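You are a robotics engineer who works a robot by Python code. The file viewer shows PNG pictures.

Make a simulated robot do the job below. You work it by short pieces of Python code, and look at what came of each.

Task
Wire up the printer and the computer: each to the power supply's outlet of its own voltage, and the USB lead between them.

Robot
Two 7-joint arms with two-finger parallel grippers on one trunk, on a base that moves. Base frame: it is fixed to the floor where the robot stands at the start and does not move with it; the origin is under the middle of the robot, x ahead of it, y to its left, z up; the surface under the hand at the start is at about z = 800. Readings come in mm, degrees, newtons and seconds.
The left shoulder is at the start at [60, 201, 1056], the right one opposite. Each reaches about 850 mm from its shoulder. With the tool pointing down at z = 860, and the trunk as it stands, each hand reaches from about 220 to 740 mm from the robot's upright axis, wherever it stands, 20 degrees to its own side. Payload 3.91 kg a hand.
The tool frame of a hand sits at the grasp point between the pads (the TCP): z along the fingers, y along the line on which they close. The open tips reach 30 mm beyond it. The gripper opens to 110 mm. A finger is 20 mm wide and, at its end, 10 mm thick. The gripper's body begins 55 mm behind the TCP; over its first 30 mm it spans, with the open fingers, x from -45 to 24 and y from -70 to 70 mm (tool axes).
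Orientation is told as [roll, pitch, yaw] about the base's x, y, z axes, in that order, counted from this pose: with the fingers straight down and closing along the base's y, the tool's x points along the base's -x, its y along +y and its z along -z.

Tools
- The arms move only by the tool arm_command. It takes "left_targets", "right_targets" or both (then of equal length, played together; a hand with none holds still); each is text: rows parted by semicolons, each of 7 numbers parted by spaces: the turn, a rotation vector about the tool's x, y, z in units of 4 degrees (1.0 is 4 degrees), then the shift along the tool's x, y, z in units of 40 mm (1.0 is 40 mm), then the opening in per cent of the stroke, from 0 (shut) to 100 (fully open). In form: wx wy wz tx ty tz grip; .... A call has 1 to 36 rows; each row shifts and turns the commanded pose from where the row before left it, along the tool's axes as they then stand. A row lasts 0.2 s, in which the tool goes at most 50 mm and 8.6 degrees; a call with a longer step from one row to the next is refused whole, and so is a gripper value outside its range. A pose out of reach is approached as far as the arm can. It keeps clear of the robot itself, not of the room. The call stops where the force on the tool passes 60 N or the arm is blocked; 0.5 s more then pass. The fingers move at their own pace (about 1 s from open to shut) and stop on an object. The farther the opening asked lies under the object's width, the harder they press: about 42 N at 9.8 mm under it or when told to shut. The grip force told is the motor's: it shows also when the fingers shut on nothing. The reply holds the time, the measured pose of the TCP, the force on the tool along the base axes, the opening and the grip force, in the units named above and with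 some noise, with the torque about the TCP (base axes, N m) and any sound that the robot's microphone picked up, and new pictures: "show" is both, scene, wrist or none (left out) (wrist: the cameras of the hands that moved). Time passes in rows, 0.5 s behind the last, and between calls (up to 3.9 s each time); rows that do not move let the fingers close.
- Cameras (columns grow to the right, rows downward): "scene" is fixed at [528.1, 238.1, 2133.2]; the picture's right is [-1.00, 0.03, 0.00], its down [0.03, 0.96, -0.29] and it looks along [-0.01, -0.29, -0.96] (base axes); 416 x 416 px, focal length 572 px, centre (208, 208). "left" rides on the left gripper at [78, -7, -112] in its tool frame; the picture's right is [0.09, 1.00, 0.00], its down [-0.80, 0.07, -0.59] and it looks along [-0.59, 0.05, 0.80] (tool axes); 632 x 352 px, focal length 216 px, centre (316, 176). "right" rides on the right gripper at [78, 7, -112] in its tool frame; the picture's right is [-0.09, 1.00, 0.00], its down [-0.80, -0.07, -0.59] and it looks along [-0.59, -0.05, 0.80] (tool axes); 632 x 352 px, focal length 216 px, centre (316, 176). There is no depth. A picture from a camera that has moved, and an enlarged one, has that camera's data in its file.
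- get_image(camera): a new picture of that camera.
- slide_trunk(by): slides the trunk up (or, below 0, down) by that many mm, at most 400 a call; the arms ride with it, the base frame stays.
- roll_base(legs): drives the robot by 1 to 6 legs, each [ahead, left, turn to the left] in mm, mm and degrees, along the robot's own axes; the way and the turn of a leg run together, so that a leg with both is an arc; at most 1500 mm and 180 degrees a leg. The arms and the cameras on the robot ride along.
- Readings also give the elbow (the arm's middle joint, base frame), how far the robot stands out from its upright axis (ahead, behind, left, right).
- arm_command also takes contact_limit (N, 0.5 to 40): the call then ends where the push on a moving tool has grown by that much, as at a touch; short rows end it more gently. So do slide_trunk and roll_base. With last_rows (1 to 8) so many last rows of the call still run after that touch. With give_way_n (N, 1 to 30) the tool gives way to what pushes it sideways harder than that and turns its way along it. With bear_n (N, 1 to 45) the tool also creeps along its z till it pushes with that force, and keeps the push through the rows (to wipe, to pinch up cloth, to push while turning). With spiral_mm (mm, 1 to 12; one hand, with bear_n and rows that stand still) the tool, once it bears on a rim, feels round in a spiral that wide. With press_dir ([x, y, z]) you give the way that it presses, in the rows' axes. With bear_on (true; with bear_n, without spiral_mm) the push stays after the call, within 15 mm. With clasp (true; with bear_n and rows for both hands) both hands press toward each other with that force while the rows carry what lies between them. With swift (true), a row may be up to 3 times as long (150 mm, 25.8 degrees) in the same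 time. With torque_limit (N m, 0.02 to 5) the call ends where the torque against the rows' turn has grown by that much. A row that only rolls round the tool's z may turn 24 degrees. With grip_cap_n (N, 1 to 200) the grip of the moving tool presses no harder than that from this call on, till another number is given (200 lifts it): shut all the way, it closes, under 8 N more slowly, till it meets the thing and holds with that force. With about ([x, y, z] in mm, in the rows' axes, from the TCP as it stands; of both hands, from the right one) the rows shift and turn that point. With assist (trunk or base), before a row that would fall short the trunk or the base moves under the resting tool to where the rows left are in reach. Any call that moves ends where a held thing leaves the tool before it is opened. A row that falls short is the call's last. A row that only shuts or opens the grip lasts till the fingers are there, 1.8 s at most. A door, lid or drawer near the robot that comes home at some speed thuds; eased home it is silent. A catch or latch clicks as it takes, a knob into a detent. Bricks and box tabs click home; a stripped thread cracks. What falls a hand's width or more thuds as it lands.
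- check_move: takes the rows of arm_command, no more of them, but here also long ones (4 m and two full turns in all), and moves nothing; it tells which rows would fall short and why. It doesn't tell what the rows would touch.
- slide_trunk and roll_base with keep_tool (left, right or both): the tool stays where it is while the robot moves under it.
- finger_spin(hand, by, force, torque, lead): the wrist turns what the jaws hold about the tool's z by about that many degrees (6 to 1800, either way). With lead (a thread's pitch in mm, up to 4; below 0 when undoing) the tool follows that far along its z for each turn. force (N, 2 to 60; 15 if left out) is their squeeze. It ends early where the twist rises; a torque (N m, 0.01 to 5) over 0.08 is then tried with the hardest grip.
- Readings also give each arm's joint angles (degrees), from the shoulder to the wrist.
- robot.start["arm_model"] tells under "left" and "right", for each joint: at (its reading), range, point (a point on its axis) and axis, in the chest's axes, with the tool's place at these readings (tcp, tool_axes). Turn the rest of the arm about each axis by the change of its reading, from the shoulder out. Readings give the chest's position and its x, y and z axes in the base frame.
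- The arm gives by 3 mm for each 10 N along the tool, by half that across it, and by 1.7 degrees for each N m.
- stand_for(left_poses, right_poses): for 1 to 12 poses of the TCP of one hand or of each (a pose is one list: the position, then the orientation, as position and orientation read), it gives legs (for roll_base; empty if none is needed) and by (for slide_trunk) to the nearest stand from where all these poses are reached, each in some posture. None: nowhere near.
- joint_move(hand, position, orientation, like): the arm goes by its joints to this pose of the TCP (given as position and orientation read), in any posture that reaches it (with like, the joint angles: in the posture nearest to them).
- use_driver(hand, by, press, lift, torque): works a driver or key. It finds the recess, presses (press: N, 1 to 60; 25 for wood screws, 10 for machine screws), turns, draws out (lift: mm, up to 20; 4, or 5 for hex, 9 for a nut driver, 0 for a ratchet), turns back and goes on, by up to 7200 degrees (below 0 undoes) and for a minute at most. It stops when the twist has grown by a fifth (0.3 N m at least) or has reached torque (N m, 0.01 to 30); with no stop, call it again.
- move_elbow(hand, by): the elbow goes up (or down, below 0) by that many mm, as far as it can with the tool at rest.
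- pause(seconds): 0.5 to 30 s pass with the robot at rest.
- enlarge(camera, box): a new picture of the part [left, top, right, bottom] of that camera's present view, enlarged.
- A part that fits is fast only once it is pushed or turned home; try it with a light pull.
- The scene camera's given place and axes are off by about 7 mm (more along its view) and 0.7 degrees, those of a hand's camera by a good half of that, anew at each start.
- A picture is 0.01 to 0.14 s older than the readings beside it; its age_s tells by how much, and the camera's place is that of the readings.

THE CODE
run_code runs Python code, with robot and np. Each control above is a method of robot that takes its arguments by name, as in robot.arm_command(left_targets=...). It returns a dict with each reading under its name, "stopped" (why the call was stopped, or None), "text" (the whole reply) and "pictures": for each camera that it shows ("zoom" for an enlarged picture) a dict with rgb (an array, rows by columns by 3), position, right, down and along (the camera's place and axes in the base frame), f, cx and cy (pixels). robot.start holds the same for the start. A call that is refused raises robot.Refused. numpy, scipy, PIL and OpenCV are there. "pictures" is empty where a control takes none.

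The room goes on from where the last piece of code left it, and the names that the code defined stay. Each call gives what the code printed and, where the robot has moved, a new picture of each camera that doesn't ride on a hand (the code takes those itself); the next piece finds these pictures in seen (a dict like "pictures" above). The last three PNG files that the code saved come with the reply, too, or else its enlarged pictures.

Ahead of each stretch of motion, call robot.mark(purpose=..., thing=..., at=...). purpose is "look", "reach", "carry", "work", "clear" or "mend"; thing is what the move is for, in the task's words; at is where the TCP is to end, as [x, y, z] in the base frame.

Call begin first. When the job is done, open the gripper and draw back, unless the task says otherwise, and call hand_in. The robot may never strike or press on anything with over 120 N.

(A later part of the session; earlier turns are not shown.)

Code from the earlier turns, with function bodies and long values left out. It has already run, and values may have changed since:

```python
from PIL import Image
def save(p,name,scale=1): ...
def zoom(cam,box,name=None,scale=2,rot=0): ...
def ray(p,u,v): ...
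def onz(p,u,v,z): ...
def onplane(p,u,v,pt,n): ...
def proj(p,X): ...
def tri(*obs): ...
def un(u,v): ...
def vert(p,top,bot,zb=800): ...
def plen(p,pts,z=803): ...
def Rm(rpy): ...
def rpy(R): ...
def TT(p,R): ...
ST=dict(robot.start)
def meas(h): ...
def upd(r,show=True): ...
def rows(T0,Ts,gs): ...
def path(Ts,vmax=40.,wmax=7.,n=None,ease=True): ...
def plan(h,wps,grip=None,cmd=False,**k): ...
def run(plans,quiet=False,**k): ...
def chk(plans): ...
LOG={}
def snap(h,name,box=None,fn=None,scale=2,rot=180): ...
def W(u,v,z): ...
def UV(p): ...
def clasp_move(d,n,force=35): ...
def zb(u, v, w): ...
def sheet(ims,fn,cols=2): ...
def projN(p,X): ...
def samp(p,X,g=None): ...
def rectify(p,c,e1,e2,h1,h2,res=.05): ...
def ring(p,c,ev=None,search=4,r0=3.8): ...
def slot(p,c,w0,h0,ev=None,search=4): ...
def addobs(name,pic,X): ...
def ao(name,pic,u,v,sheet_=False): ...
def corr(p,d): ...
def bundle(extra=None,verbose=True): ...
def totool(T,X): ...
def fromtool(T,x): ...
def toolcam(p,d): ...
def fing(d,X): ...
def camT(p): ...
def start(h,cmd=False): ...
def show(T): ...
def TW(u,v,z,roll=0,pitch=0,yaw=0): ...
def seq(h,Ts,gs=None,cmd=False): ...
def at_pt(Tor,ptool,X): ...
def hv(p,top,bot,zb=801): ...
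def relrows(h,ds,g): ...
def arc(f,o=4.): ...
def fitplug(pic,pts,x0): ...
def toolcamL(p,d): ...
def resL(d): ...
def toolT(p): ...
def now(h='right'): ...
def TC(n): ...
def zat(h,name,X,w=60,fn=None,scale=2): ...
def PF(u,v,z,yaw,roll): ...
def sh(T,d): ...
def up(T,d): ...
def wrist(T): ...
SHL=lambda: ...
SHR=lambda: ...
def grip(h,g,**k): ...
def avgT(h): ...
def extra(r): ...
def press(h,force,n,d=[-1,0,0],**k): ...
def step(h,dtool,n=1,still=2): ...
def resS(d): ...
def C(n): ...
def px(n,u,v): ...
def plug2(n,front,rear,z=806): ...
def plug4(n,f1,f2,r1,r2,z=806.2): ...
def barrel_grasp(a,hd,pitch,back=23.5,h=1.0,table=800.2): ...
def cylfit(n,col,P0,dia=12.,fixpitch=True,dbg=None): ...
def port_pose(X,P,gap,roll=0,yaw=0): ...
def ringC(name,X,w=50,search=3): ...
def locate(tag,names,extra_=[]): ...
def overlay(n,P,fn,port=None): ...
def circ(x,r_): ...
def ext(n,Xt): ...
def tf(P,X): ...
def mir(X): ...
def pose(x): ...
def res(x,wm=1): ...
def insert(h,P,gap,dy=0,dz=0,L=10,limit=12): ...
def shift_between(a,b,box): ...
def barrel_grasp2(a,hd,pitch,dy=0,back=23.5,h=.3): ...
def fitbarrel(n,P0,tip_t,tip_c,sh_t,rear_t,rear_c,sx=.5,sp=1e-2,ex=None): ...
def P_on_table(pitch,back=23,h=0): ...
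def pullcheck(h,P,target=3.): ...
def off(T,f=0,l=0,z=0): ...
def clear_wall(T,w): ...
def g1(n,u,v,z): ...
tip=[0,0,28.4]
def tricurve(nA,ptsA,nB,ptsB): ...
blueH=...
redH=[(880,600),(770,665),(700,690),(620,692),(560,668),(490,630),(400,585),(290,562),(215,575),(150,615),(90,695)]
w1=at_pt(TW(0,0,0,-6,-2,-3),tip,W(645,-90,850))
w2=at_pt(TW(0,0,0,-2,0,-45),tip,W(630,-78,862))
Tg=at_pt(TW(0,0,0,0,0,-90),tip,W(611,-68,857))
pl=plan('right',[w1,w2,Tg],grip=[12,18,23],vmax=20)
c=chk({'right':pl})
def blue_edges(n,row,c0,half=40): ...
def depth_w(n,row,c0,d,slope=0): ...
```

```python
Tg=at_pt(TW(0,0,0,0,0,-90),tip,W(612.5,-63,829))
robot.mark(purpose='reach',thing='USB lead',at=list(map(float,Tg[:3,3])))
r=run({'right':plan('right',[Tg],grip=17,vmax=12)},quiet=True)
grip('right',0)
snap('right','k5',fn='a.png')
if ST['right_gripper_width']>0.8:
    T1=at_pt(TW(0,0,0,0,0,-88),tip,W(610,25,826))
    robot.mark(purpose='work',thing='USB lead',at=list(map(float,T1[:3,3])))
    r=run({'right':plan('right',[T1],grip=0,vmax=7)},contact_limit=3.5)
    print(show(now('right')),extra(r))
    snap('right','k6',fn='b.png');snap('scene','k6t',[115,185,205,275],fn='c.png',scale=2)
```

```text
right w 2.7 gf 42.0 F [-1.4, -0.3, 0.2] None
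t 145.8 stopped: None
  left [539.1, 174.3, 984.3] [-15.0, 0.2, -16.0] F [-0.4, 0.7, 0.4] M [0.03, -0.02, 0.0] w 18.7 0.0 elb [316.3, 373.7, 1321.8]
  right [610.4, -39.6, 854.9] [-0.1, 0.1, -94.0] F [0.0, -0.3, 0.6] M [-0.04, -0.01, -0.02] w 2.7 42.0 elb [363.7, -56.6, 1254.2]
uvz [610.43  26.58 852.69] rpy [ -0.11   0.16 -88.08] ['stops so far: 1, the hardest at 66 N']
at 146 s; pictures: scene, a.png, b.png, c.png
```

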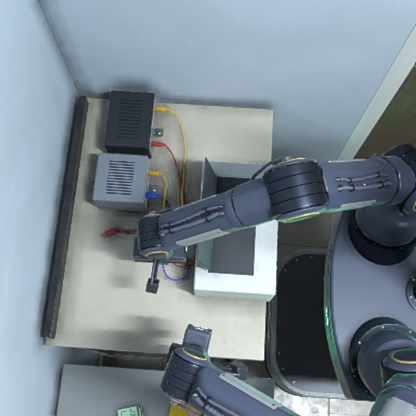

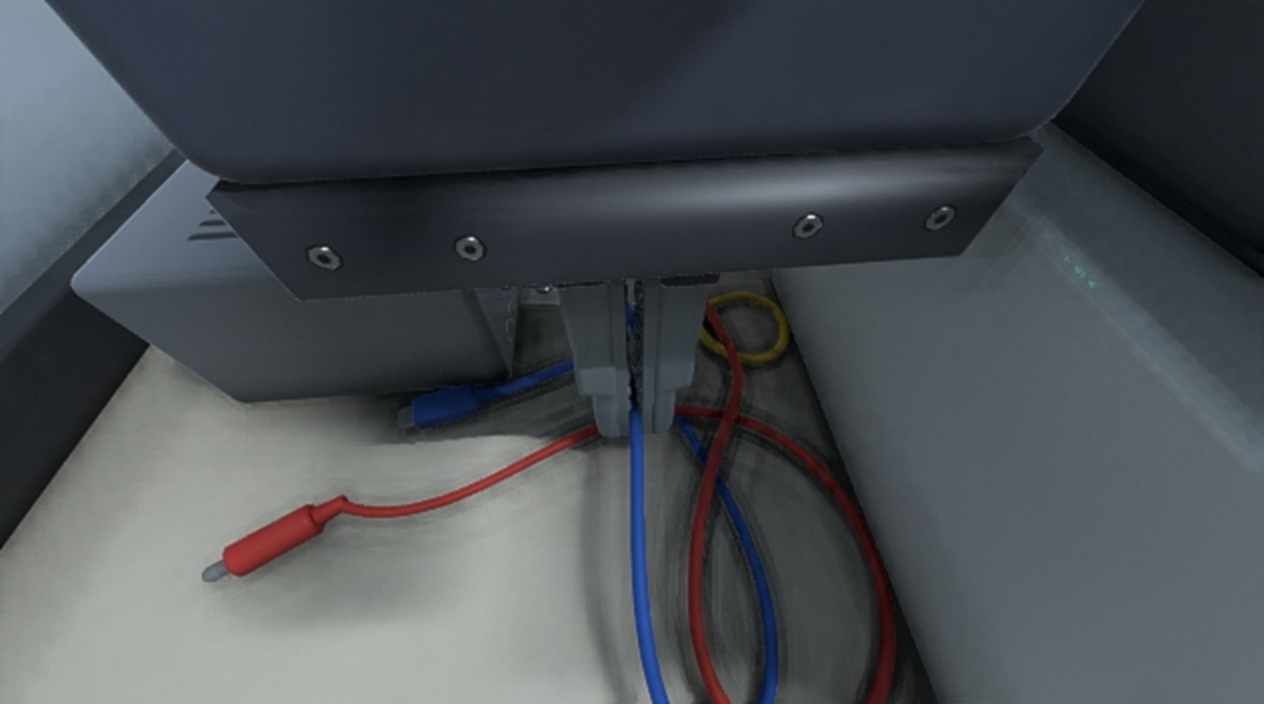

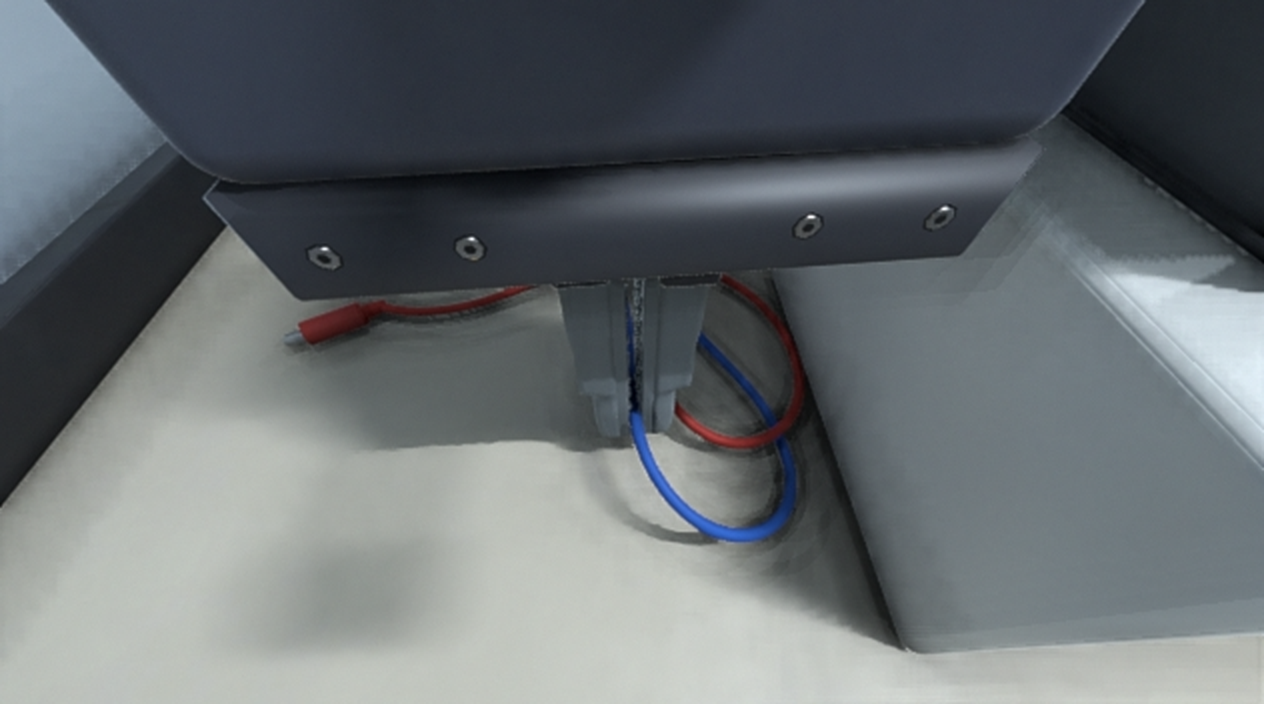

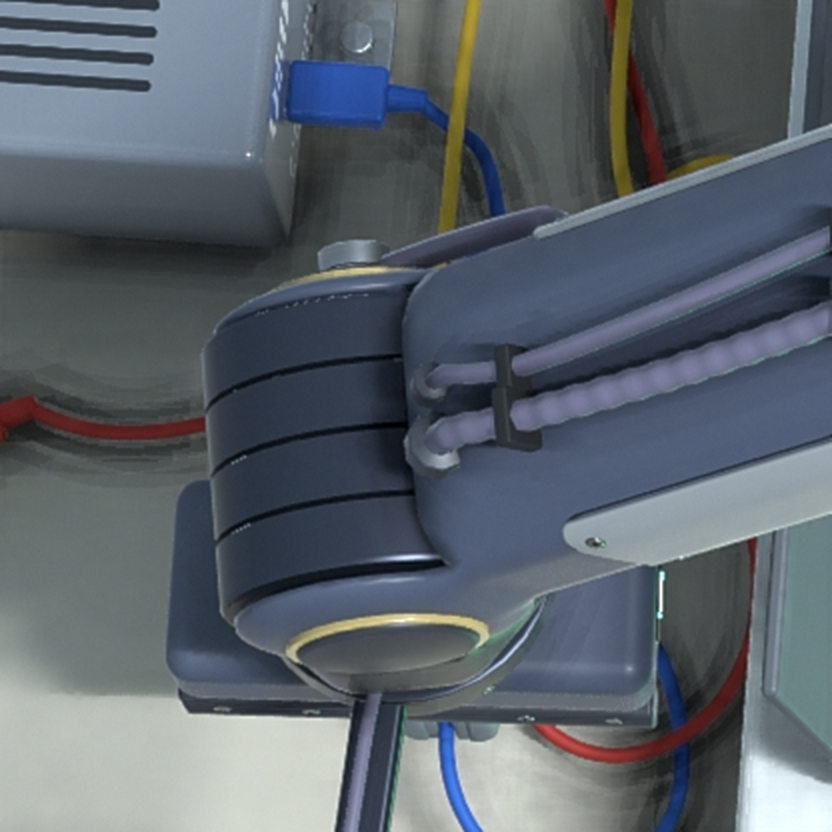

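```python
snap('left','k6l',fn='a.png')
zat('left','k6lz',W(620,-70,815),w=130,fn='b.png')
```

```text
at 146 s; pictures: a.png, b.png
```

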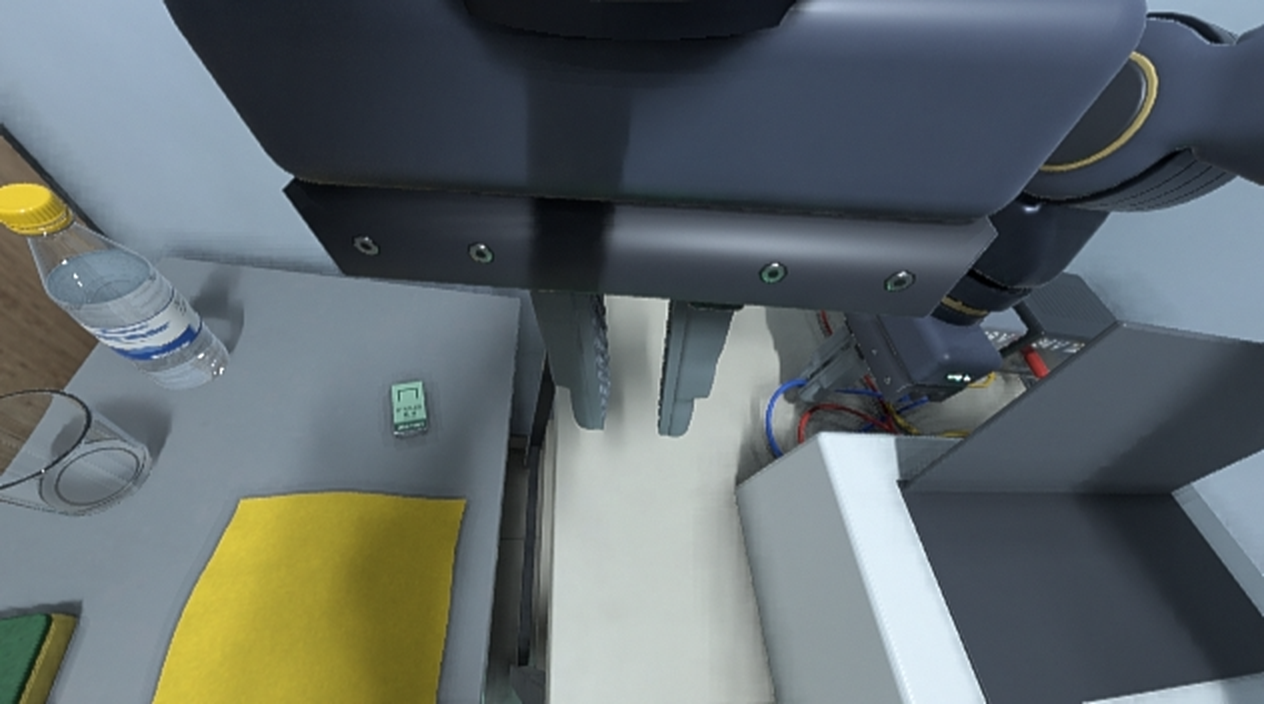

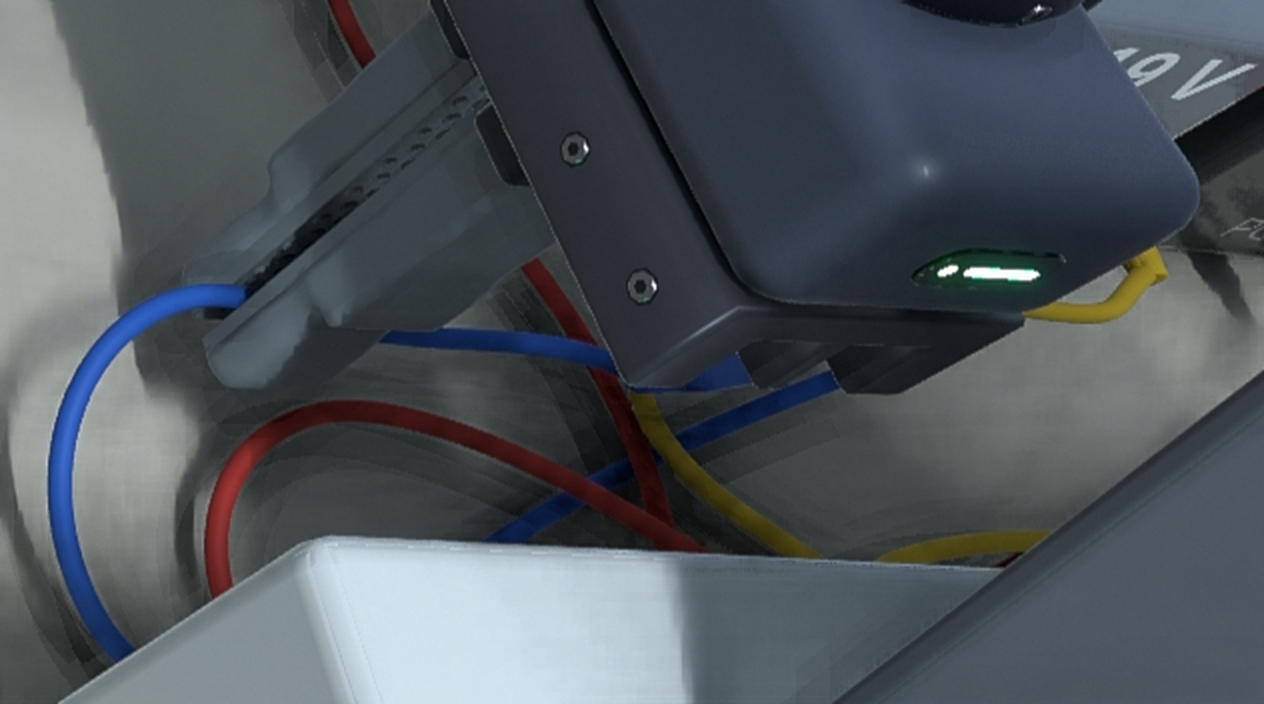

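```python
T1=at_pt(TW(0,0,0,0,0,-82),tip,W(616,60,826))
T2=at_pt(TW(0,0,0,0,0,-78),tip,W(630,92,820))
robot.mark(purpose='work',thing='USB lead',at=list(map(float,T2[:3,3])))
r=run({'right':plan('right',[T1,T2],grip=0,vmax=7)},contact_limit=3.5)
print(show(now('right')),extra(r))
snap('right','k7',fn='a.png');snap('scene','k7t',[115,185,205,275],fn='c.png',scale=2)
zat('left','k7lz',W(620,-30,815),w=170,fn='b.png')
```

```text
t 147.7 stopped: stopped in row 6 (right hand): the force on the tool changed by as much as was asked; the commanded pose now lies on the row's line, as far along as the tool got
  left [539.0, 174.3, 984.3] [-15.0, 0.2, -16.0] F [-0.6, 0.1, 0.3] M [0.0, 0.0, 0.02] w 18.7 0.0 elb [316.3, 373.7, 1321.8]
  right [614.8, -20.3, 857.7] [-0.1, -0.5, -89.6] F [-0.2, -2.5, 0.1] M [-0.06, -0.04, 0.0] w 2.7 41.9 elb [360.8, -48.2, 1250.8]
uvz [611.65  45.91 855.54] rpy [ -0.14  -0.38 -83.65] ['stops so far: 1, the hardest at 66 N', "stopped in row 6 (right hand): the force on the tool changed by as much as was asked; the commanded pose now lies on the row's line, as far along as the tool got"]
at 148 s; pictures: scene, a.png, c.png, b.png
```

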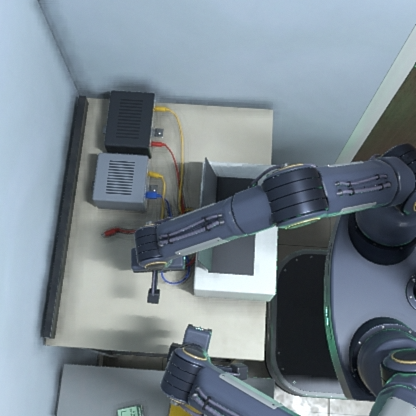

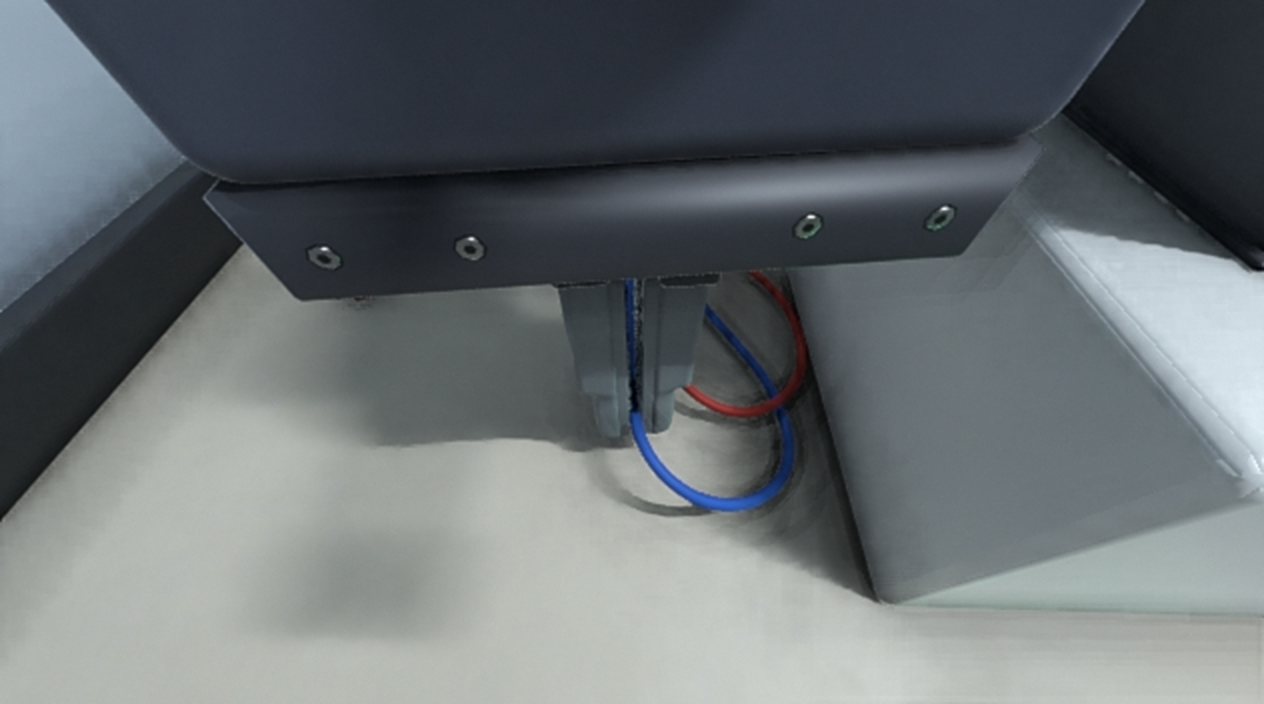

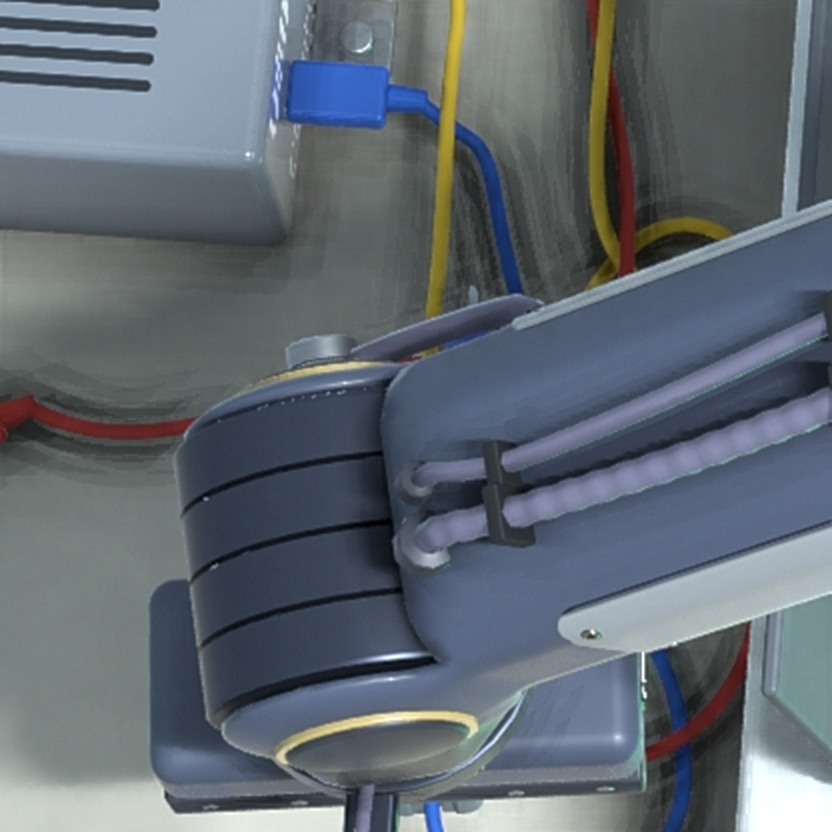

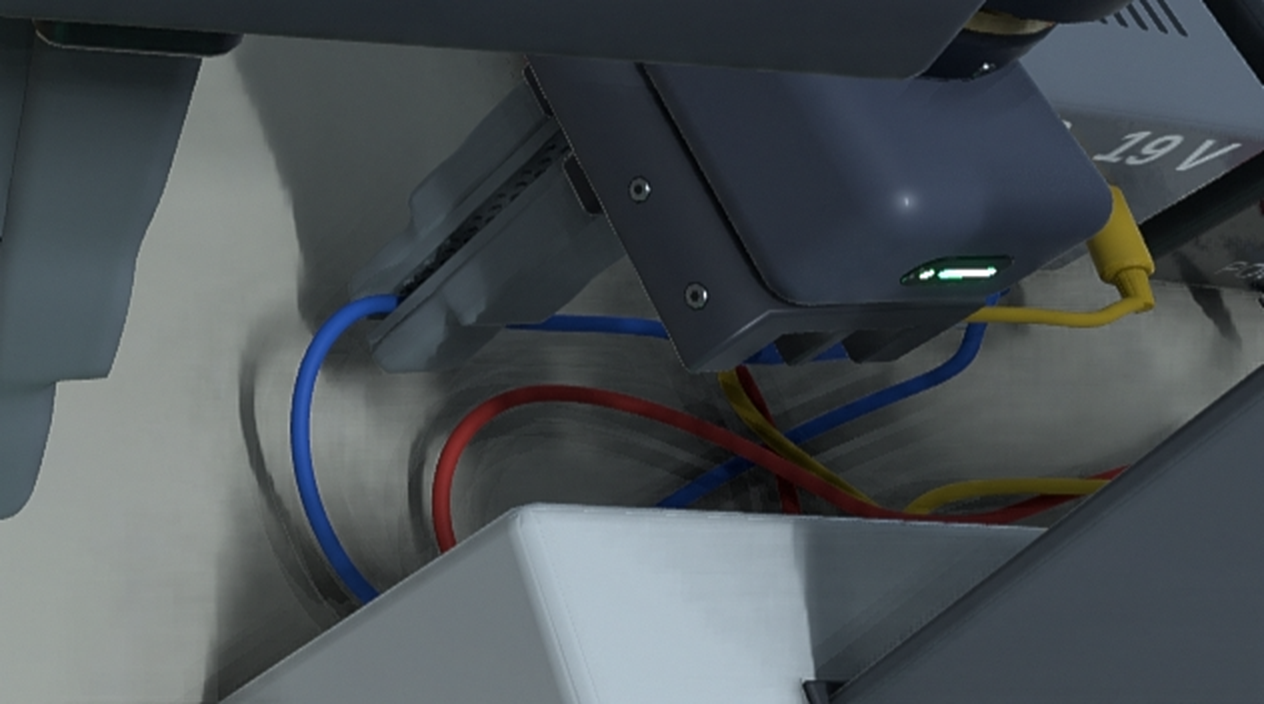

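```python
T1=at_pt(TW(0,0,0,0,0,-85),tip,W(609,34,840))
T2=at_pt(TW(0,0,0,0,4,-86),tip,W(606,25,872))
robot.mark(purpose='mend',thing='USB lead',at=list(map(float,T2[:3,3])))
r=run({'right':plan('right',[T1,T2],grip=0,vmax=10)})
print(show(now('right')),extra(r))
snap('scene','k8t',[135,185,195,245],fn='c.png',scale=2)
zat('left','k8lz',W(615,-50,825),w=120,fn='b.png')
```

```text
t 149.7 stopped: None
  left [539.0, 174.3, 984.3] [-15.0, 0.2, -16.0] F [0.5, -0.3, -0.4] M [0.04, 0.02, 0.03] w 18.7 0.1 elb [316.3, 373.7, 1321.8]
  right [605.8, -42.2, 900.9] [0.6, 4.3, -91.1] F [-0.5, -0.3, -1.6] M [0.01, 0.0, 0.01] w 2.7 42.0 elb [346.0, -79.8, 1283.2]
uvz [606.62  22.81 901.51] rpy [  0.47   4.22 -85.02] ['stops so far: 1, the hardest at 66 N']
at 150 s; pictures: scene, c.png, b.png
```

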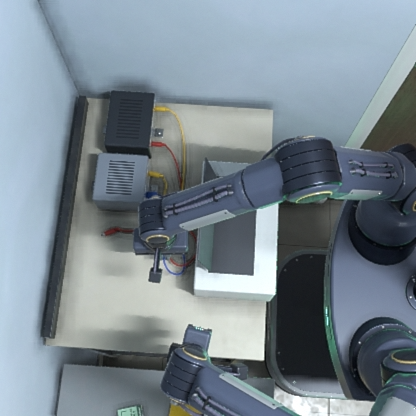

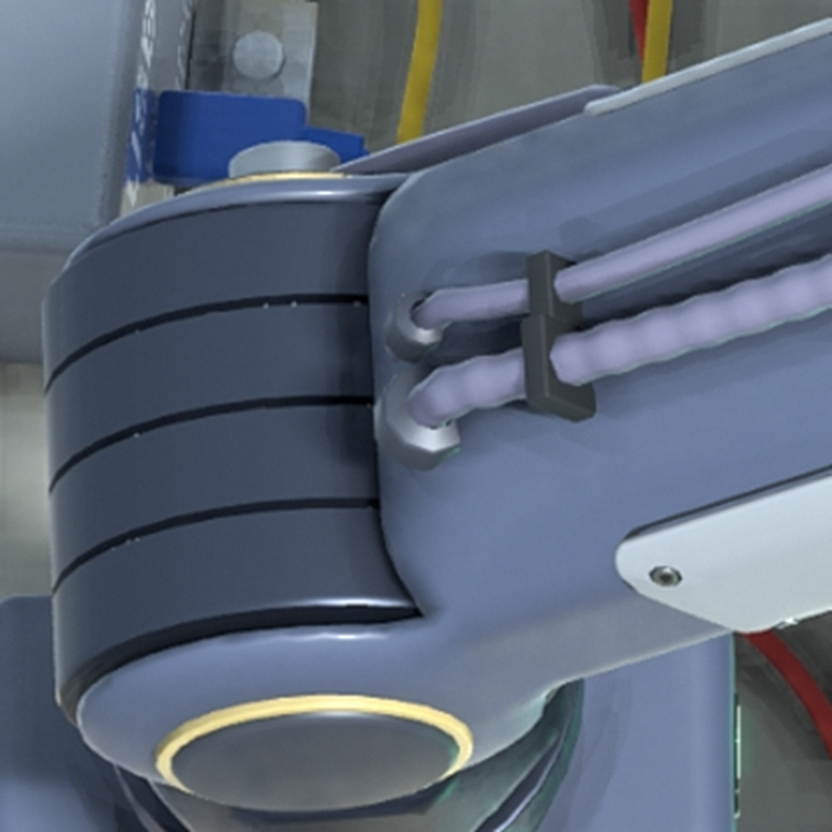

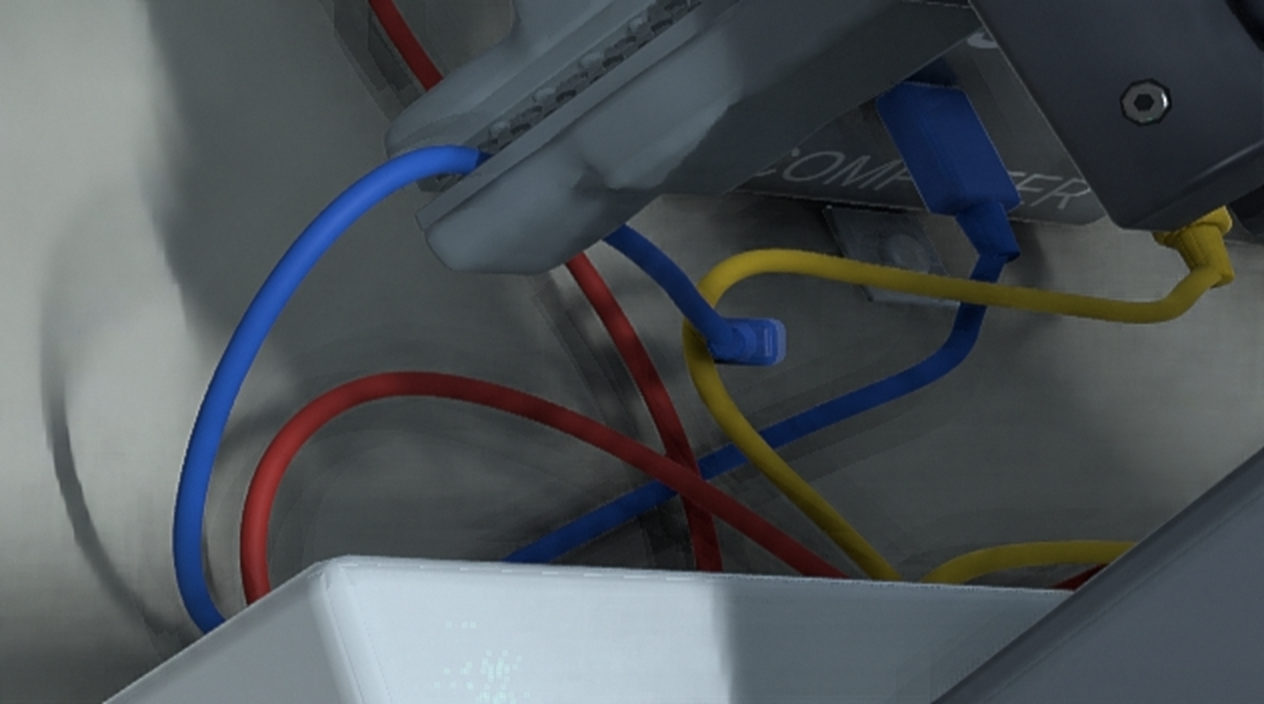

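```python
T1=at_pt(TW(0,0,0,0,6,-86),tip,W(604,38,893))
T2=at_pt(TW(0,0,0,0,4,-84),tip,W(614,66,882))
robot.mark(purpose='carry',thing='USB lead',at=list(map(float,T2[:3,3])))
r=run({'right':plan('right',[T1,T2],grip=0,vmax=7)},contact_limit=3)
print(show(now('right')),extra(r))
snap('scene','k9t',[135,195,195,255],fn='c.png',scale=2)
zat('left','k9lz',W(615,-20,825),w=150,fn='b.png')
```

```text
t 151.9 stopped: stopped in row 7 (right hand): the force on the tool changed by as much as was asked; the commanded pose now lies on the row's line, as far along as the tool got
  left [538.9, 174.1, 984.4] [-15.0, 0.2, -16.0] F [0.0, -0.6, -0.4] M [-0.02, -0.03, 0.01] w 18.7 0.2 elb [316.3, 373.7, 1321.8]
  right [605.3, -28.7, 920.7] [-0.2, 5.9, -92.2] F [-0.2, -1.9, -0.5] M [-0.1, 0.0, 0.02] w 2.7 41.9 elb [339.2, -82.7, 1292.0]
uvz [604.37  35.93 920.45] rpy [ -0.27   5.95 -86.14] ['stops so far: 1, the hardest at 66 N', "stopped in row 7 (right hand): the force on the tool changed by as much as was asked; the commanded pose now lies on the row's line, as far along as the tool got"]
at 152 s; pictures: scene, c.png, b.png
```

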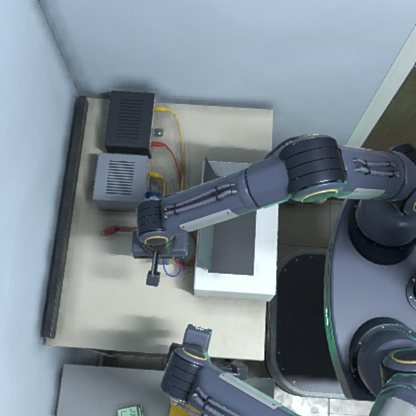

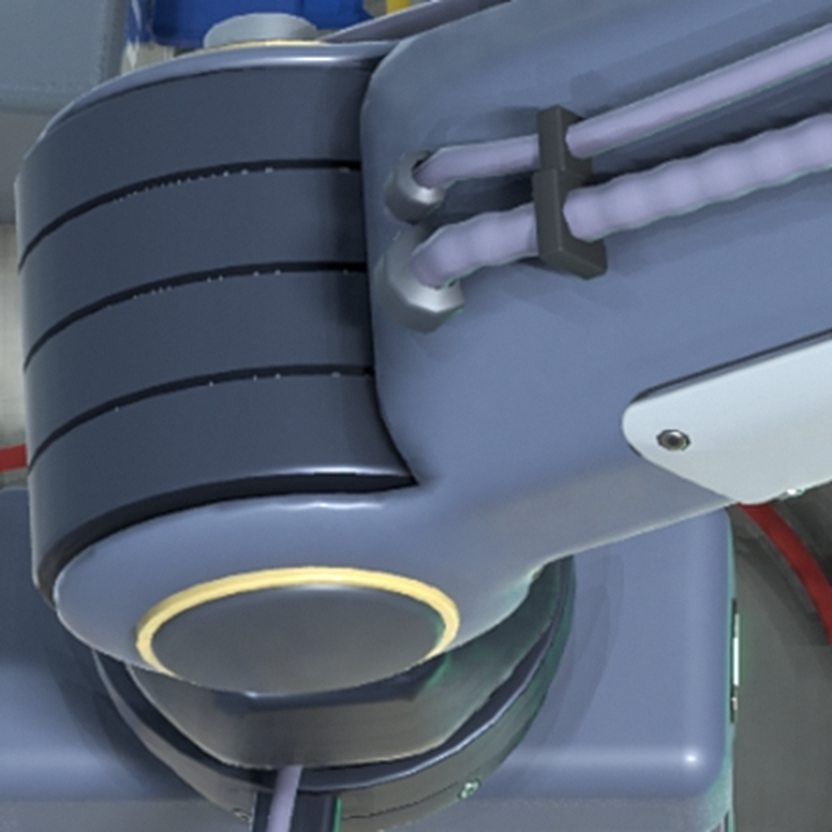

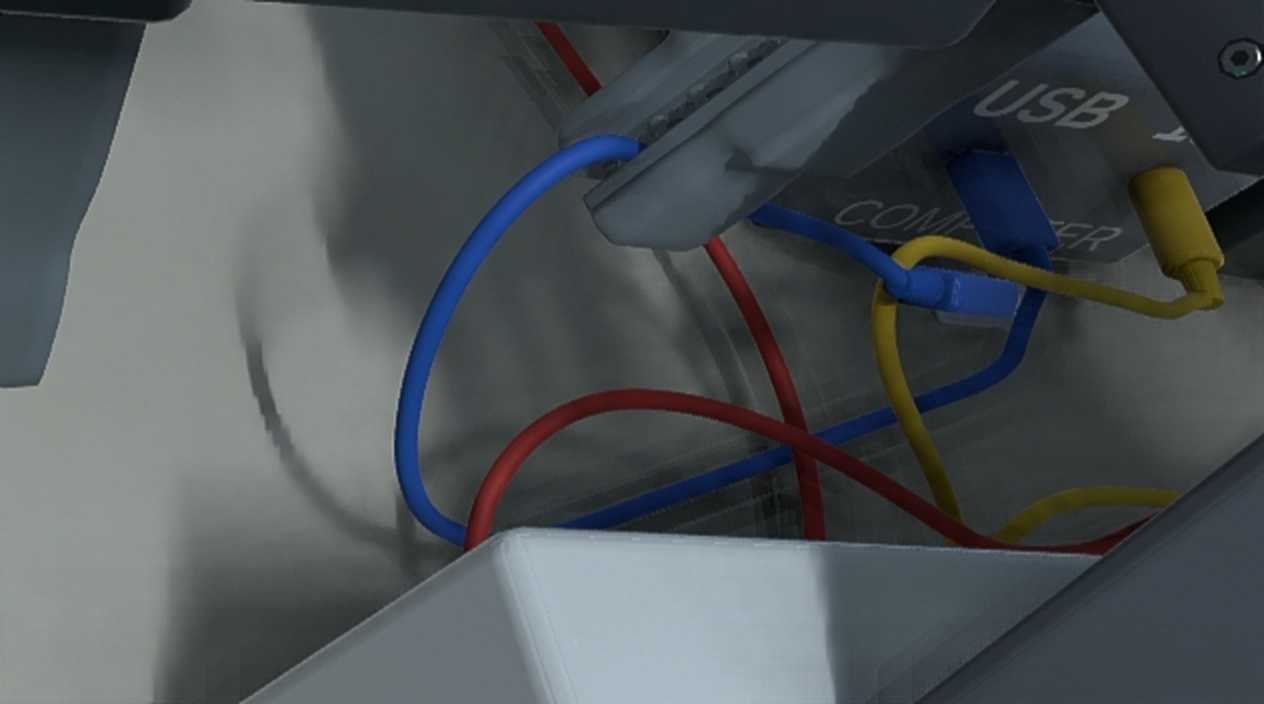

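```python
p=LOG['k9lz'];Xd=onz(C('k9lz'),*un(930,285),845);print(UV(Xd))
zat('left','k9lz2',Xd,w=45,fn='a.png')
im=LOG['k9lz2']['rgb'].astype(float);im=np.clip((im/255)**.7*330,0,255).astype(np.uint8);Image.fromarray(im).resize((1264,704),Image.LANCZOS).rotate(180).save('a.png')
snap('right','k9r',fn='b.png')
snap('scene','k9s',[130,160,200,230],fn='c.png',scale=2)
print(UV(C('k9lz')['position']))
```

```text
[624.28 -86.02 845.  ]
[ 447.04  265.78 1098.04]
at 152 s; pictures: a.png, b.png, c.png
```

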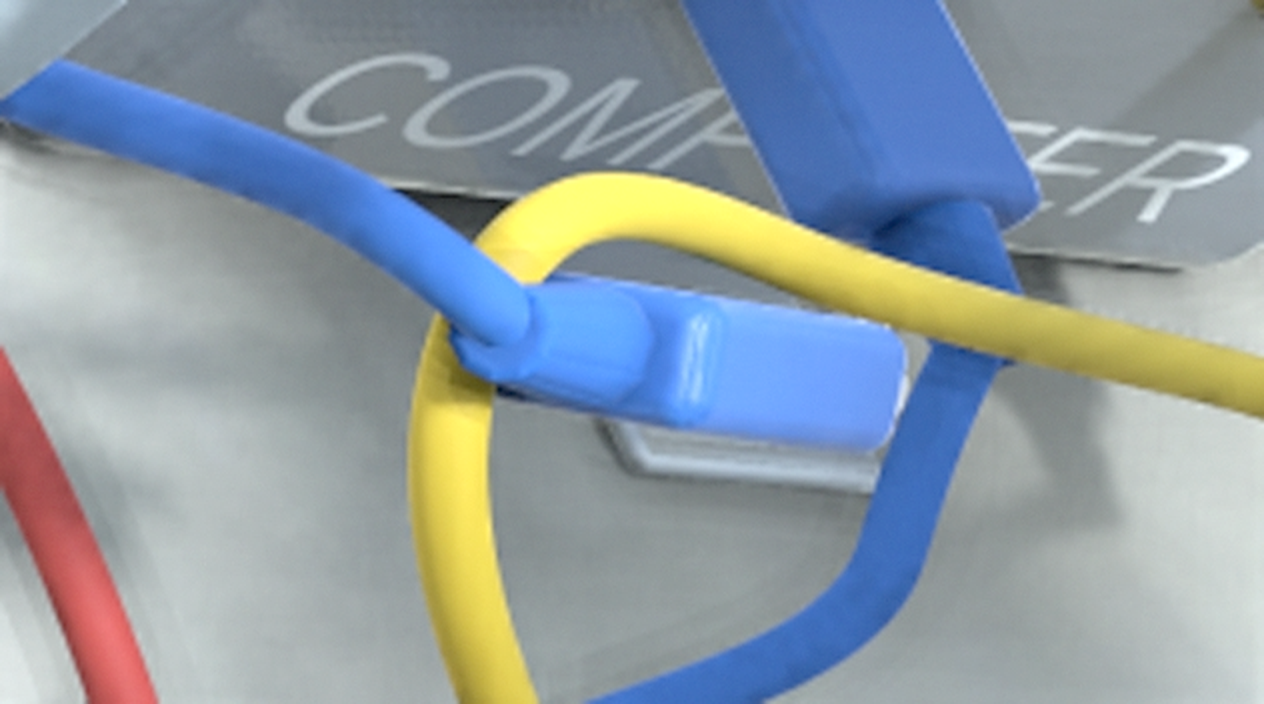

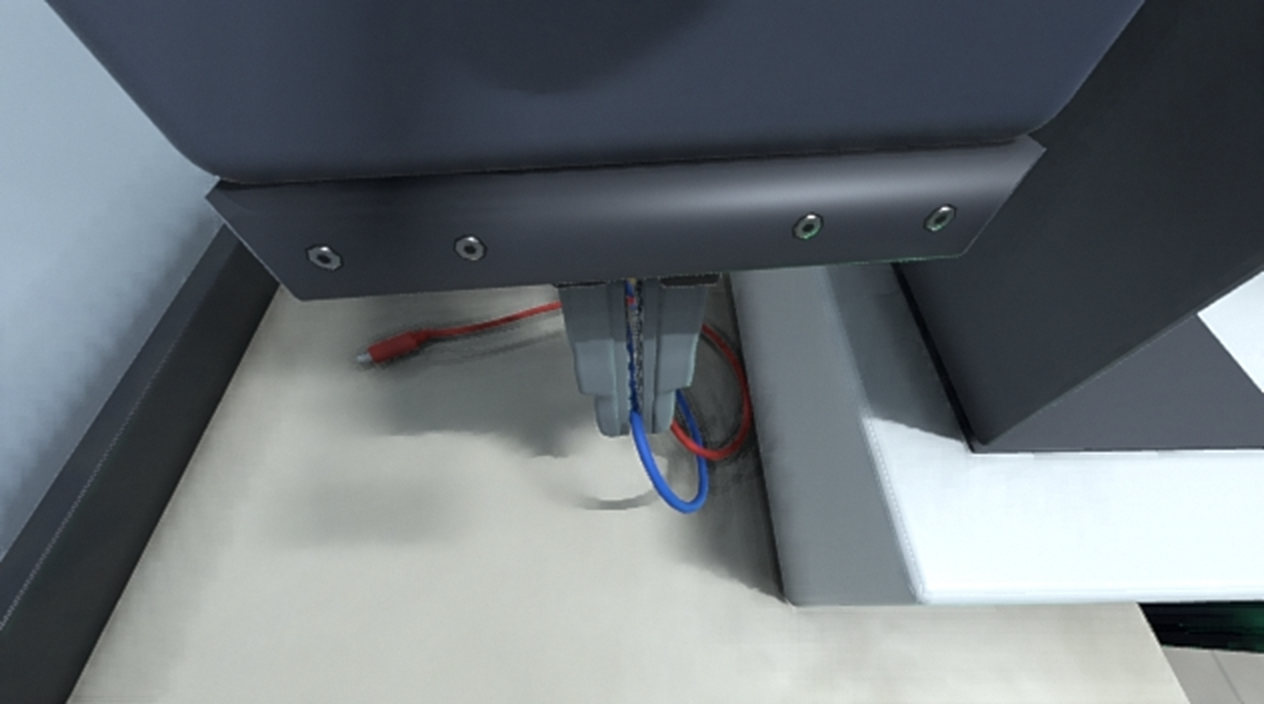

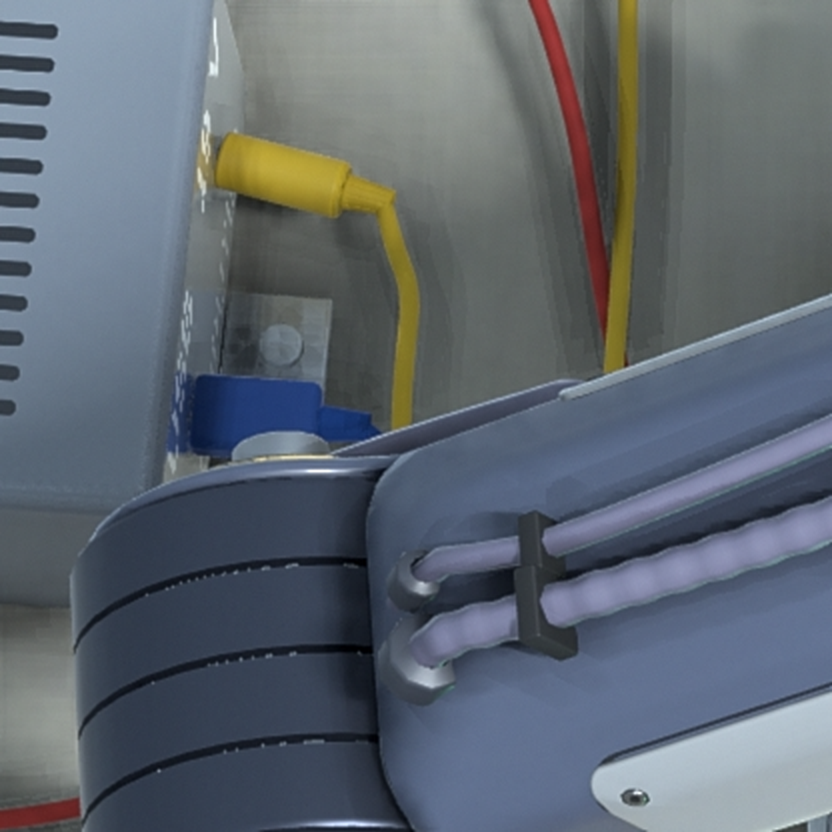

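```python
T1=at_pt(TW(0,0,0,0,8,-88),tip,W(603,5,878))
T2=at_pt(TW(0,0,0,0,10,-90),tip,W(602,-22,882))
T3=at_pt(TW(0,0,0,0,10,-92),tip,W(602,-36,900))
robot.mark(purpose='mend',thing='USB lead',at=list(map(float,T3[:3,3])))
r=run({'right':plan('right',[T1,T2,T3],grip=0,vmax=9)})
print(show(now('right')),extra(r))
zat('left','k10lz',W(612,-75,850),w=110,fn='b.png')
snap('right','k10r',fn='a.png')
```

```text
t 155.1 stopped: None
  left [539.0, 174.1, 984.3] [-15.0, 0.2, -16.0] F [-0.1, 0.1, -0.4] M [0.01, -0.02, -0.01] w 18.7 0.2 elb [316.3, 373.7, 1321.8]
  right [594.3, -104.1, 930.7] [-0.1, 9.9, -97.7] F [-0.2, 0.7, -0.8] M [0.04, -0.01, 0.02] w 2.7 42.3 elb [327.9, -133.0, 1306.8]
uvz [601.21 -40.05 929.15] rpy [ -0.04  10.02 -91.68] ['stops so far: 1, the hardest at 66 N']
at 155 s; pictures: scene, b.png, a.png
```

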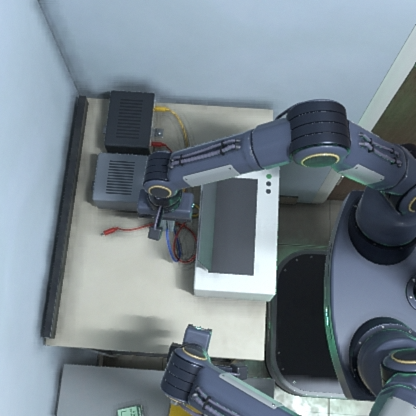

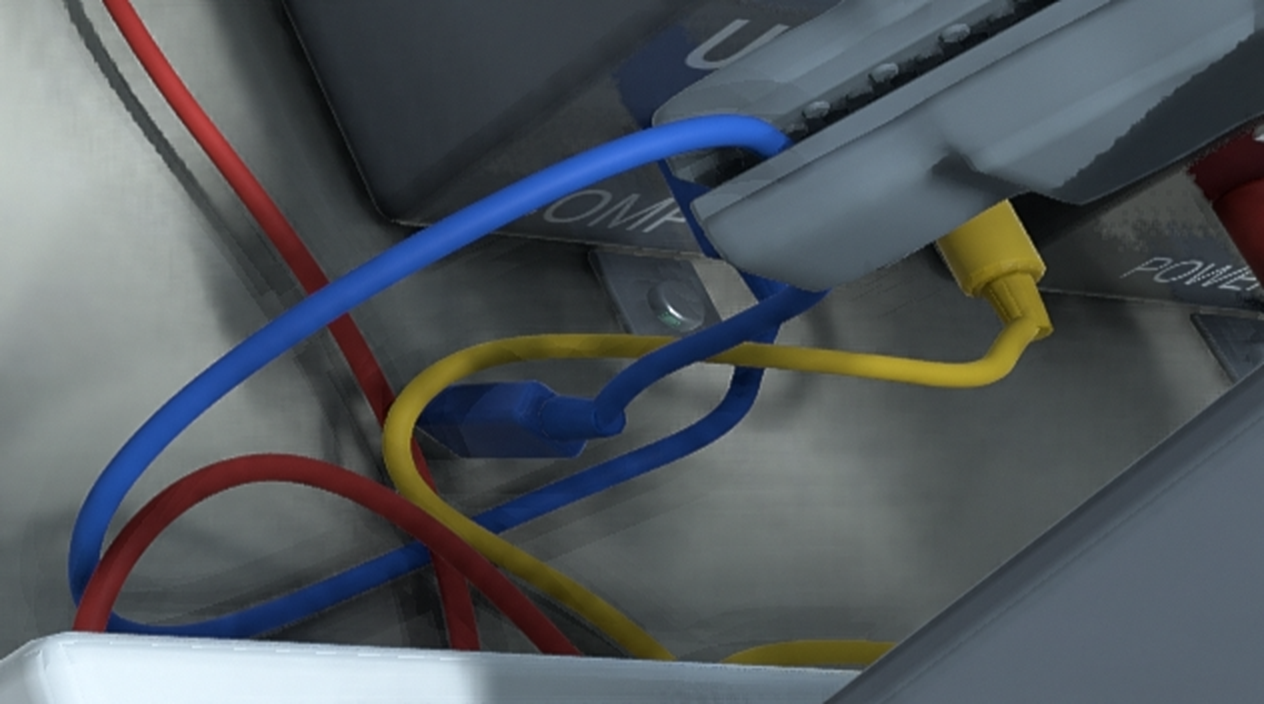

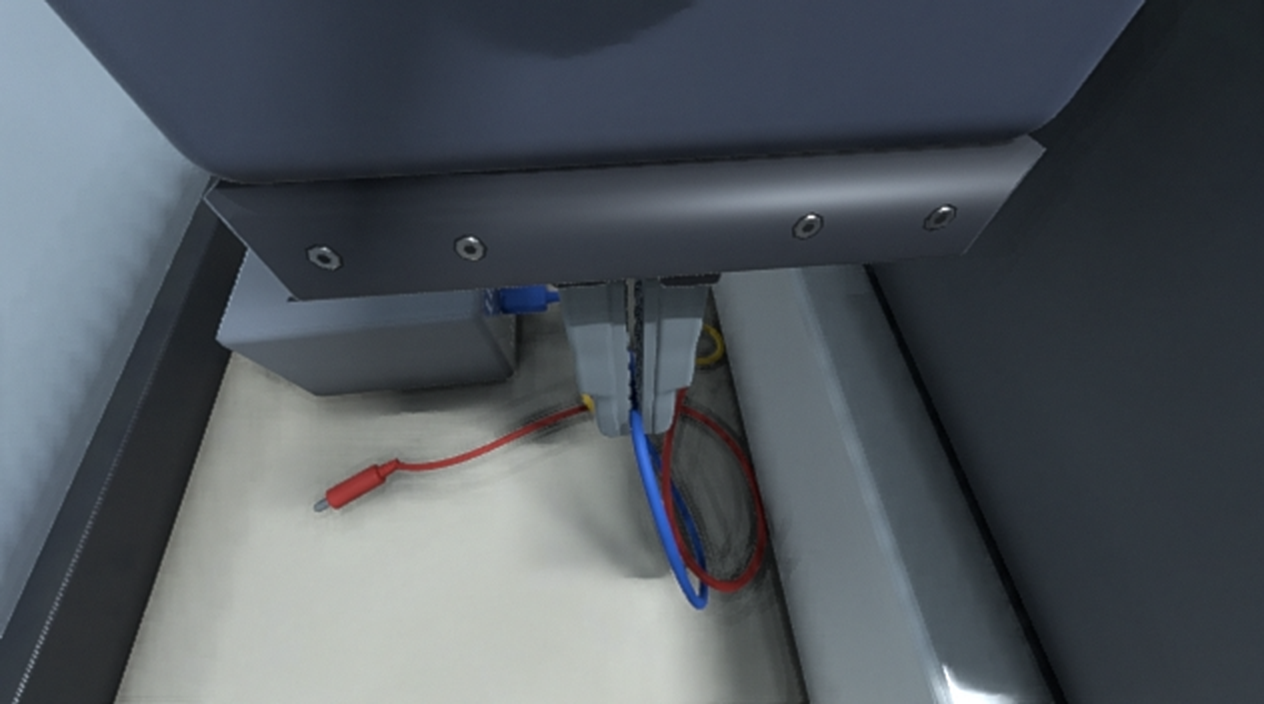

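```python
T1=at_pt(TW(0,0,0,0,8,-92),tip,W(603,-36,938))
T2=at_pt(TW(0,0,0,0,6,-90),tip,W(608,-15,947))
T3=at_pt(TW(0,0,0,0,4,-86),tip,W(622,22,935))
robot.mark(purpose='carry',thing='USB lead',at=list(map(float,T3[:3,3])))
r=run({'right':plan('right',[T1,T2,T3],grip=0,vmax=7)},contact_limit=3)
print(show(now('right')),extra(r))
zat('left','k11lz',W(622,-25,860),w=130,fn='b.png')
snap('right','k11r',fn='a.png')
```

```text
t 160.2 stopped: None
  left [539.0, 174.4, 984.3] [-15.0, 0.2, -16.0] F [-0.7, -0.2, -0.2] M [0.02, 0.04, 0.02] w 18.7 0.1 elb [316.3, 373.7, 1321.8]
  right [621.5, -45.6, 964.5] [0.1, 3.8, -92.2] F [0.6, -0.6, -0.9] M [0.0, 0.02, 0.0] w 2.7 42.4 elb [333.8, -90.6, 1296.2]
uvz [621.72  20.82 963.06] rpy [  0.14   3.8  -86.27] ['stops so far: 1, the hardest at 66 N']
at 161 s; pictures: scene, b.png, a.png
```

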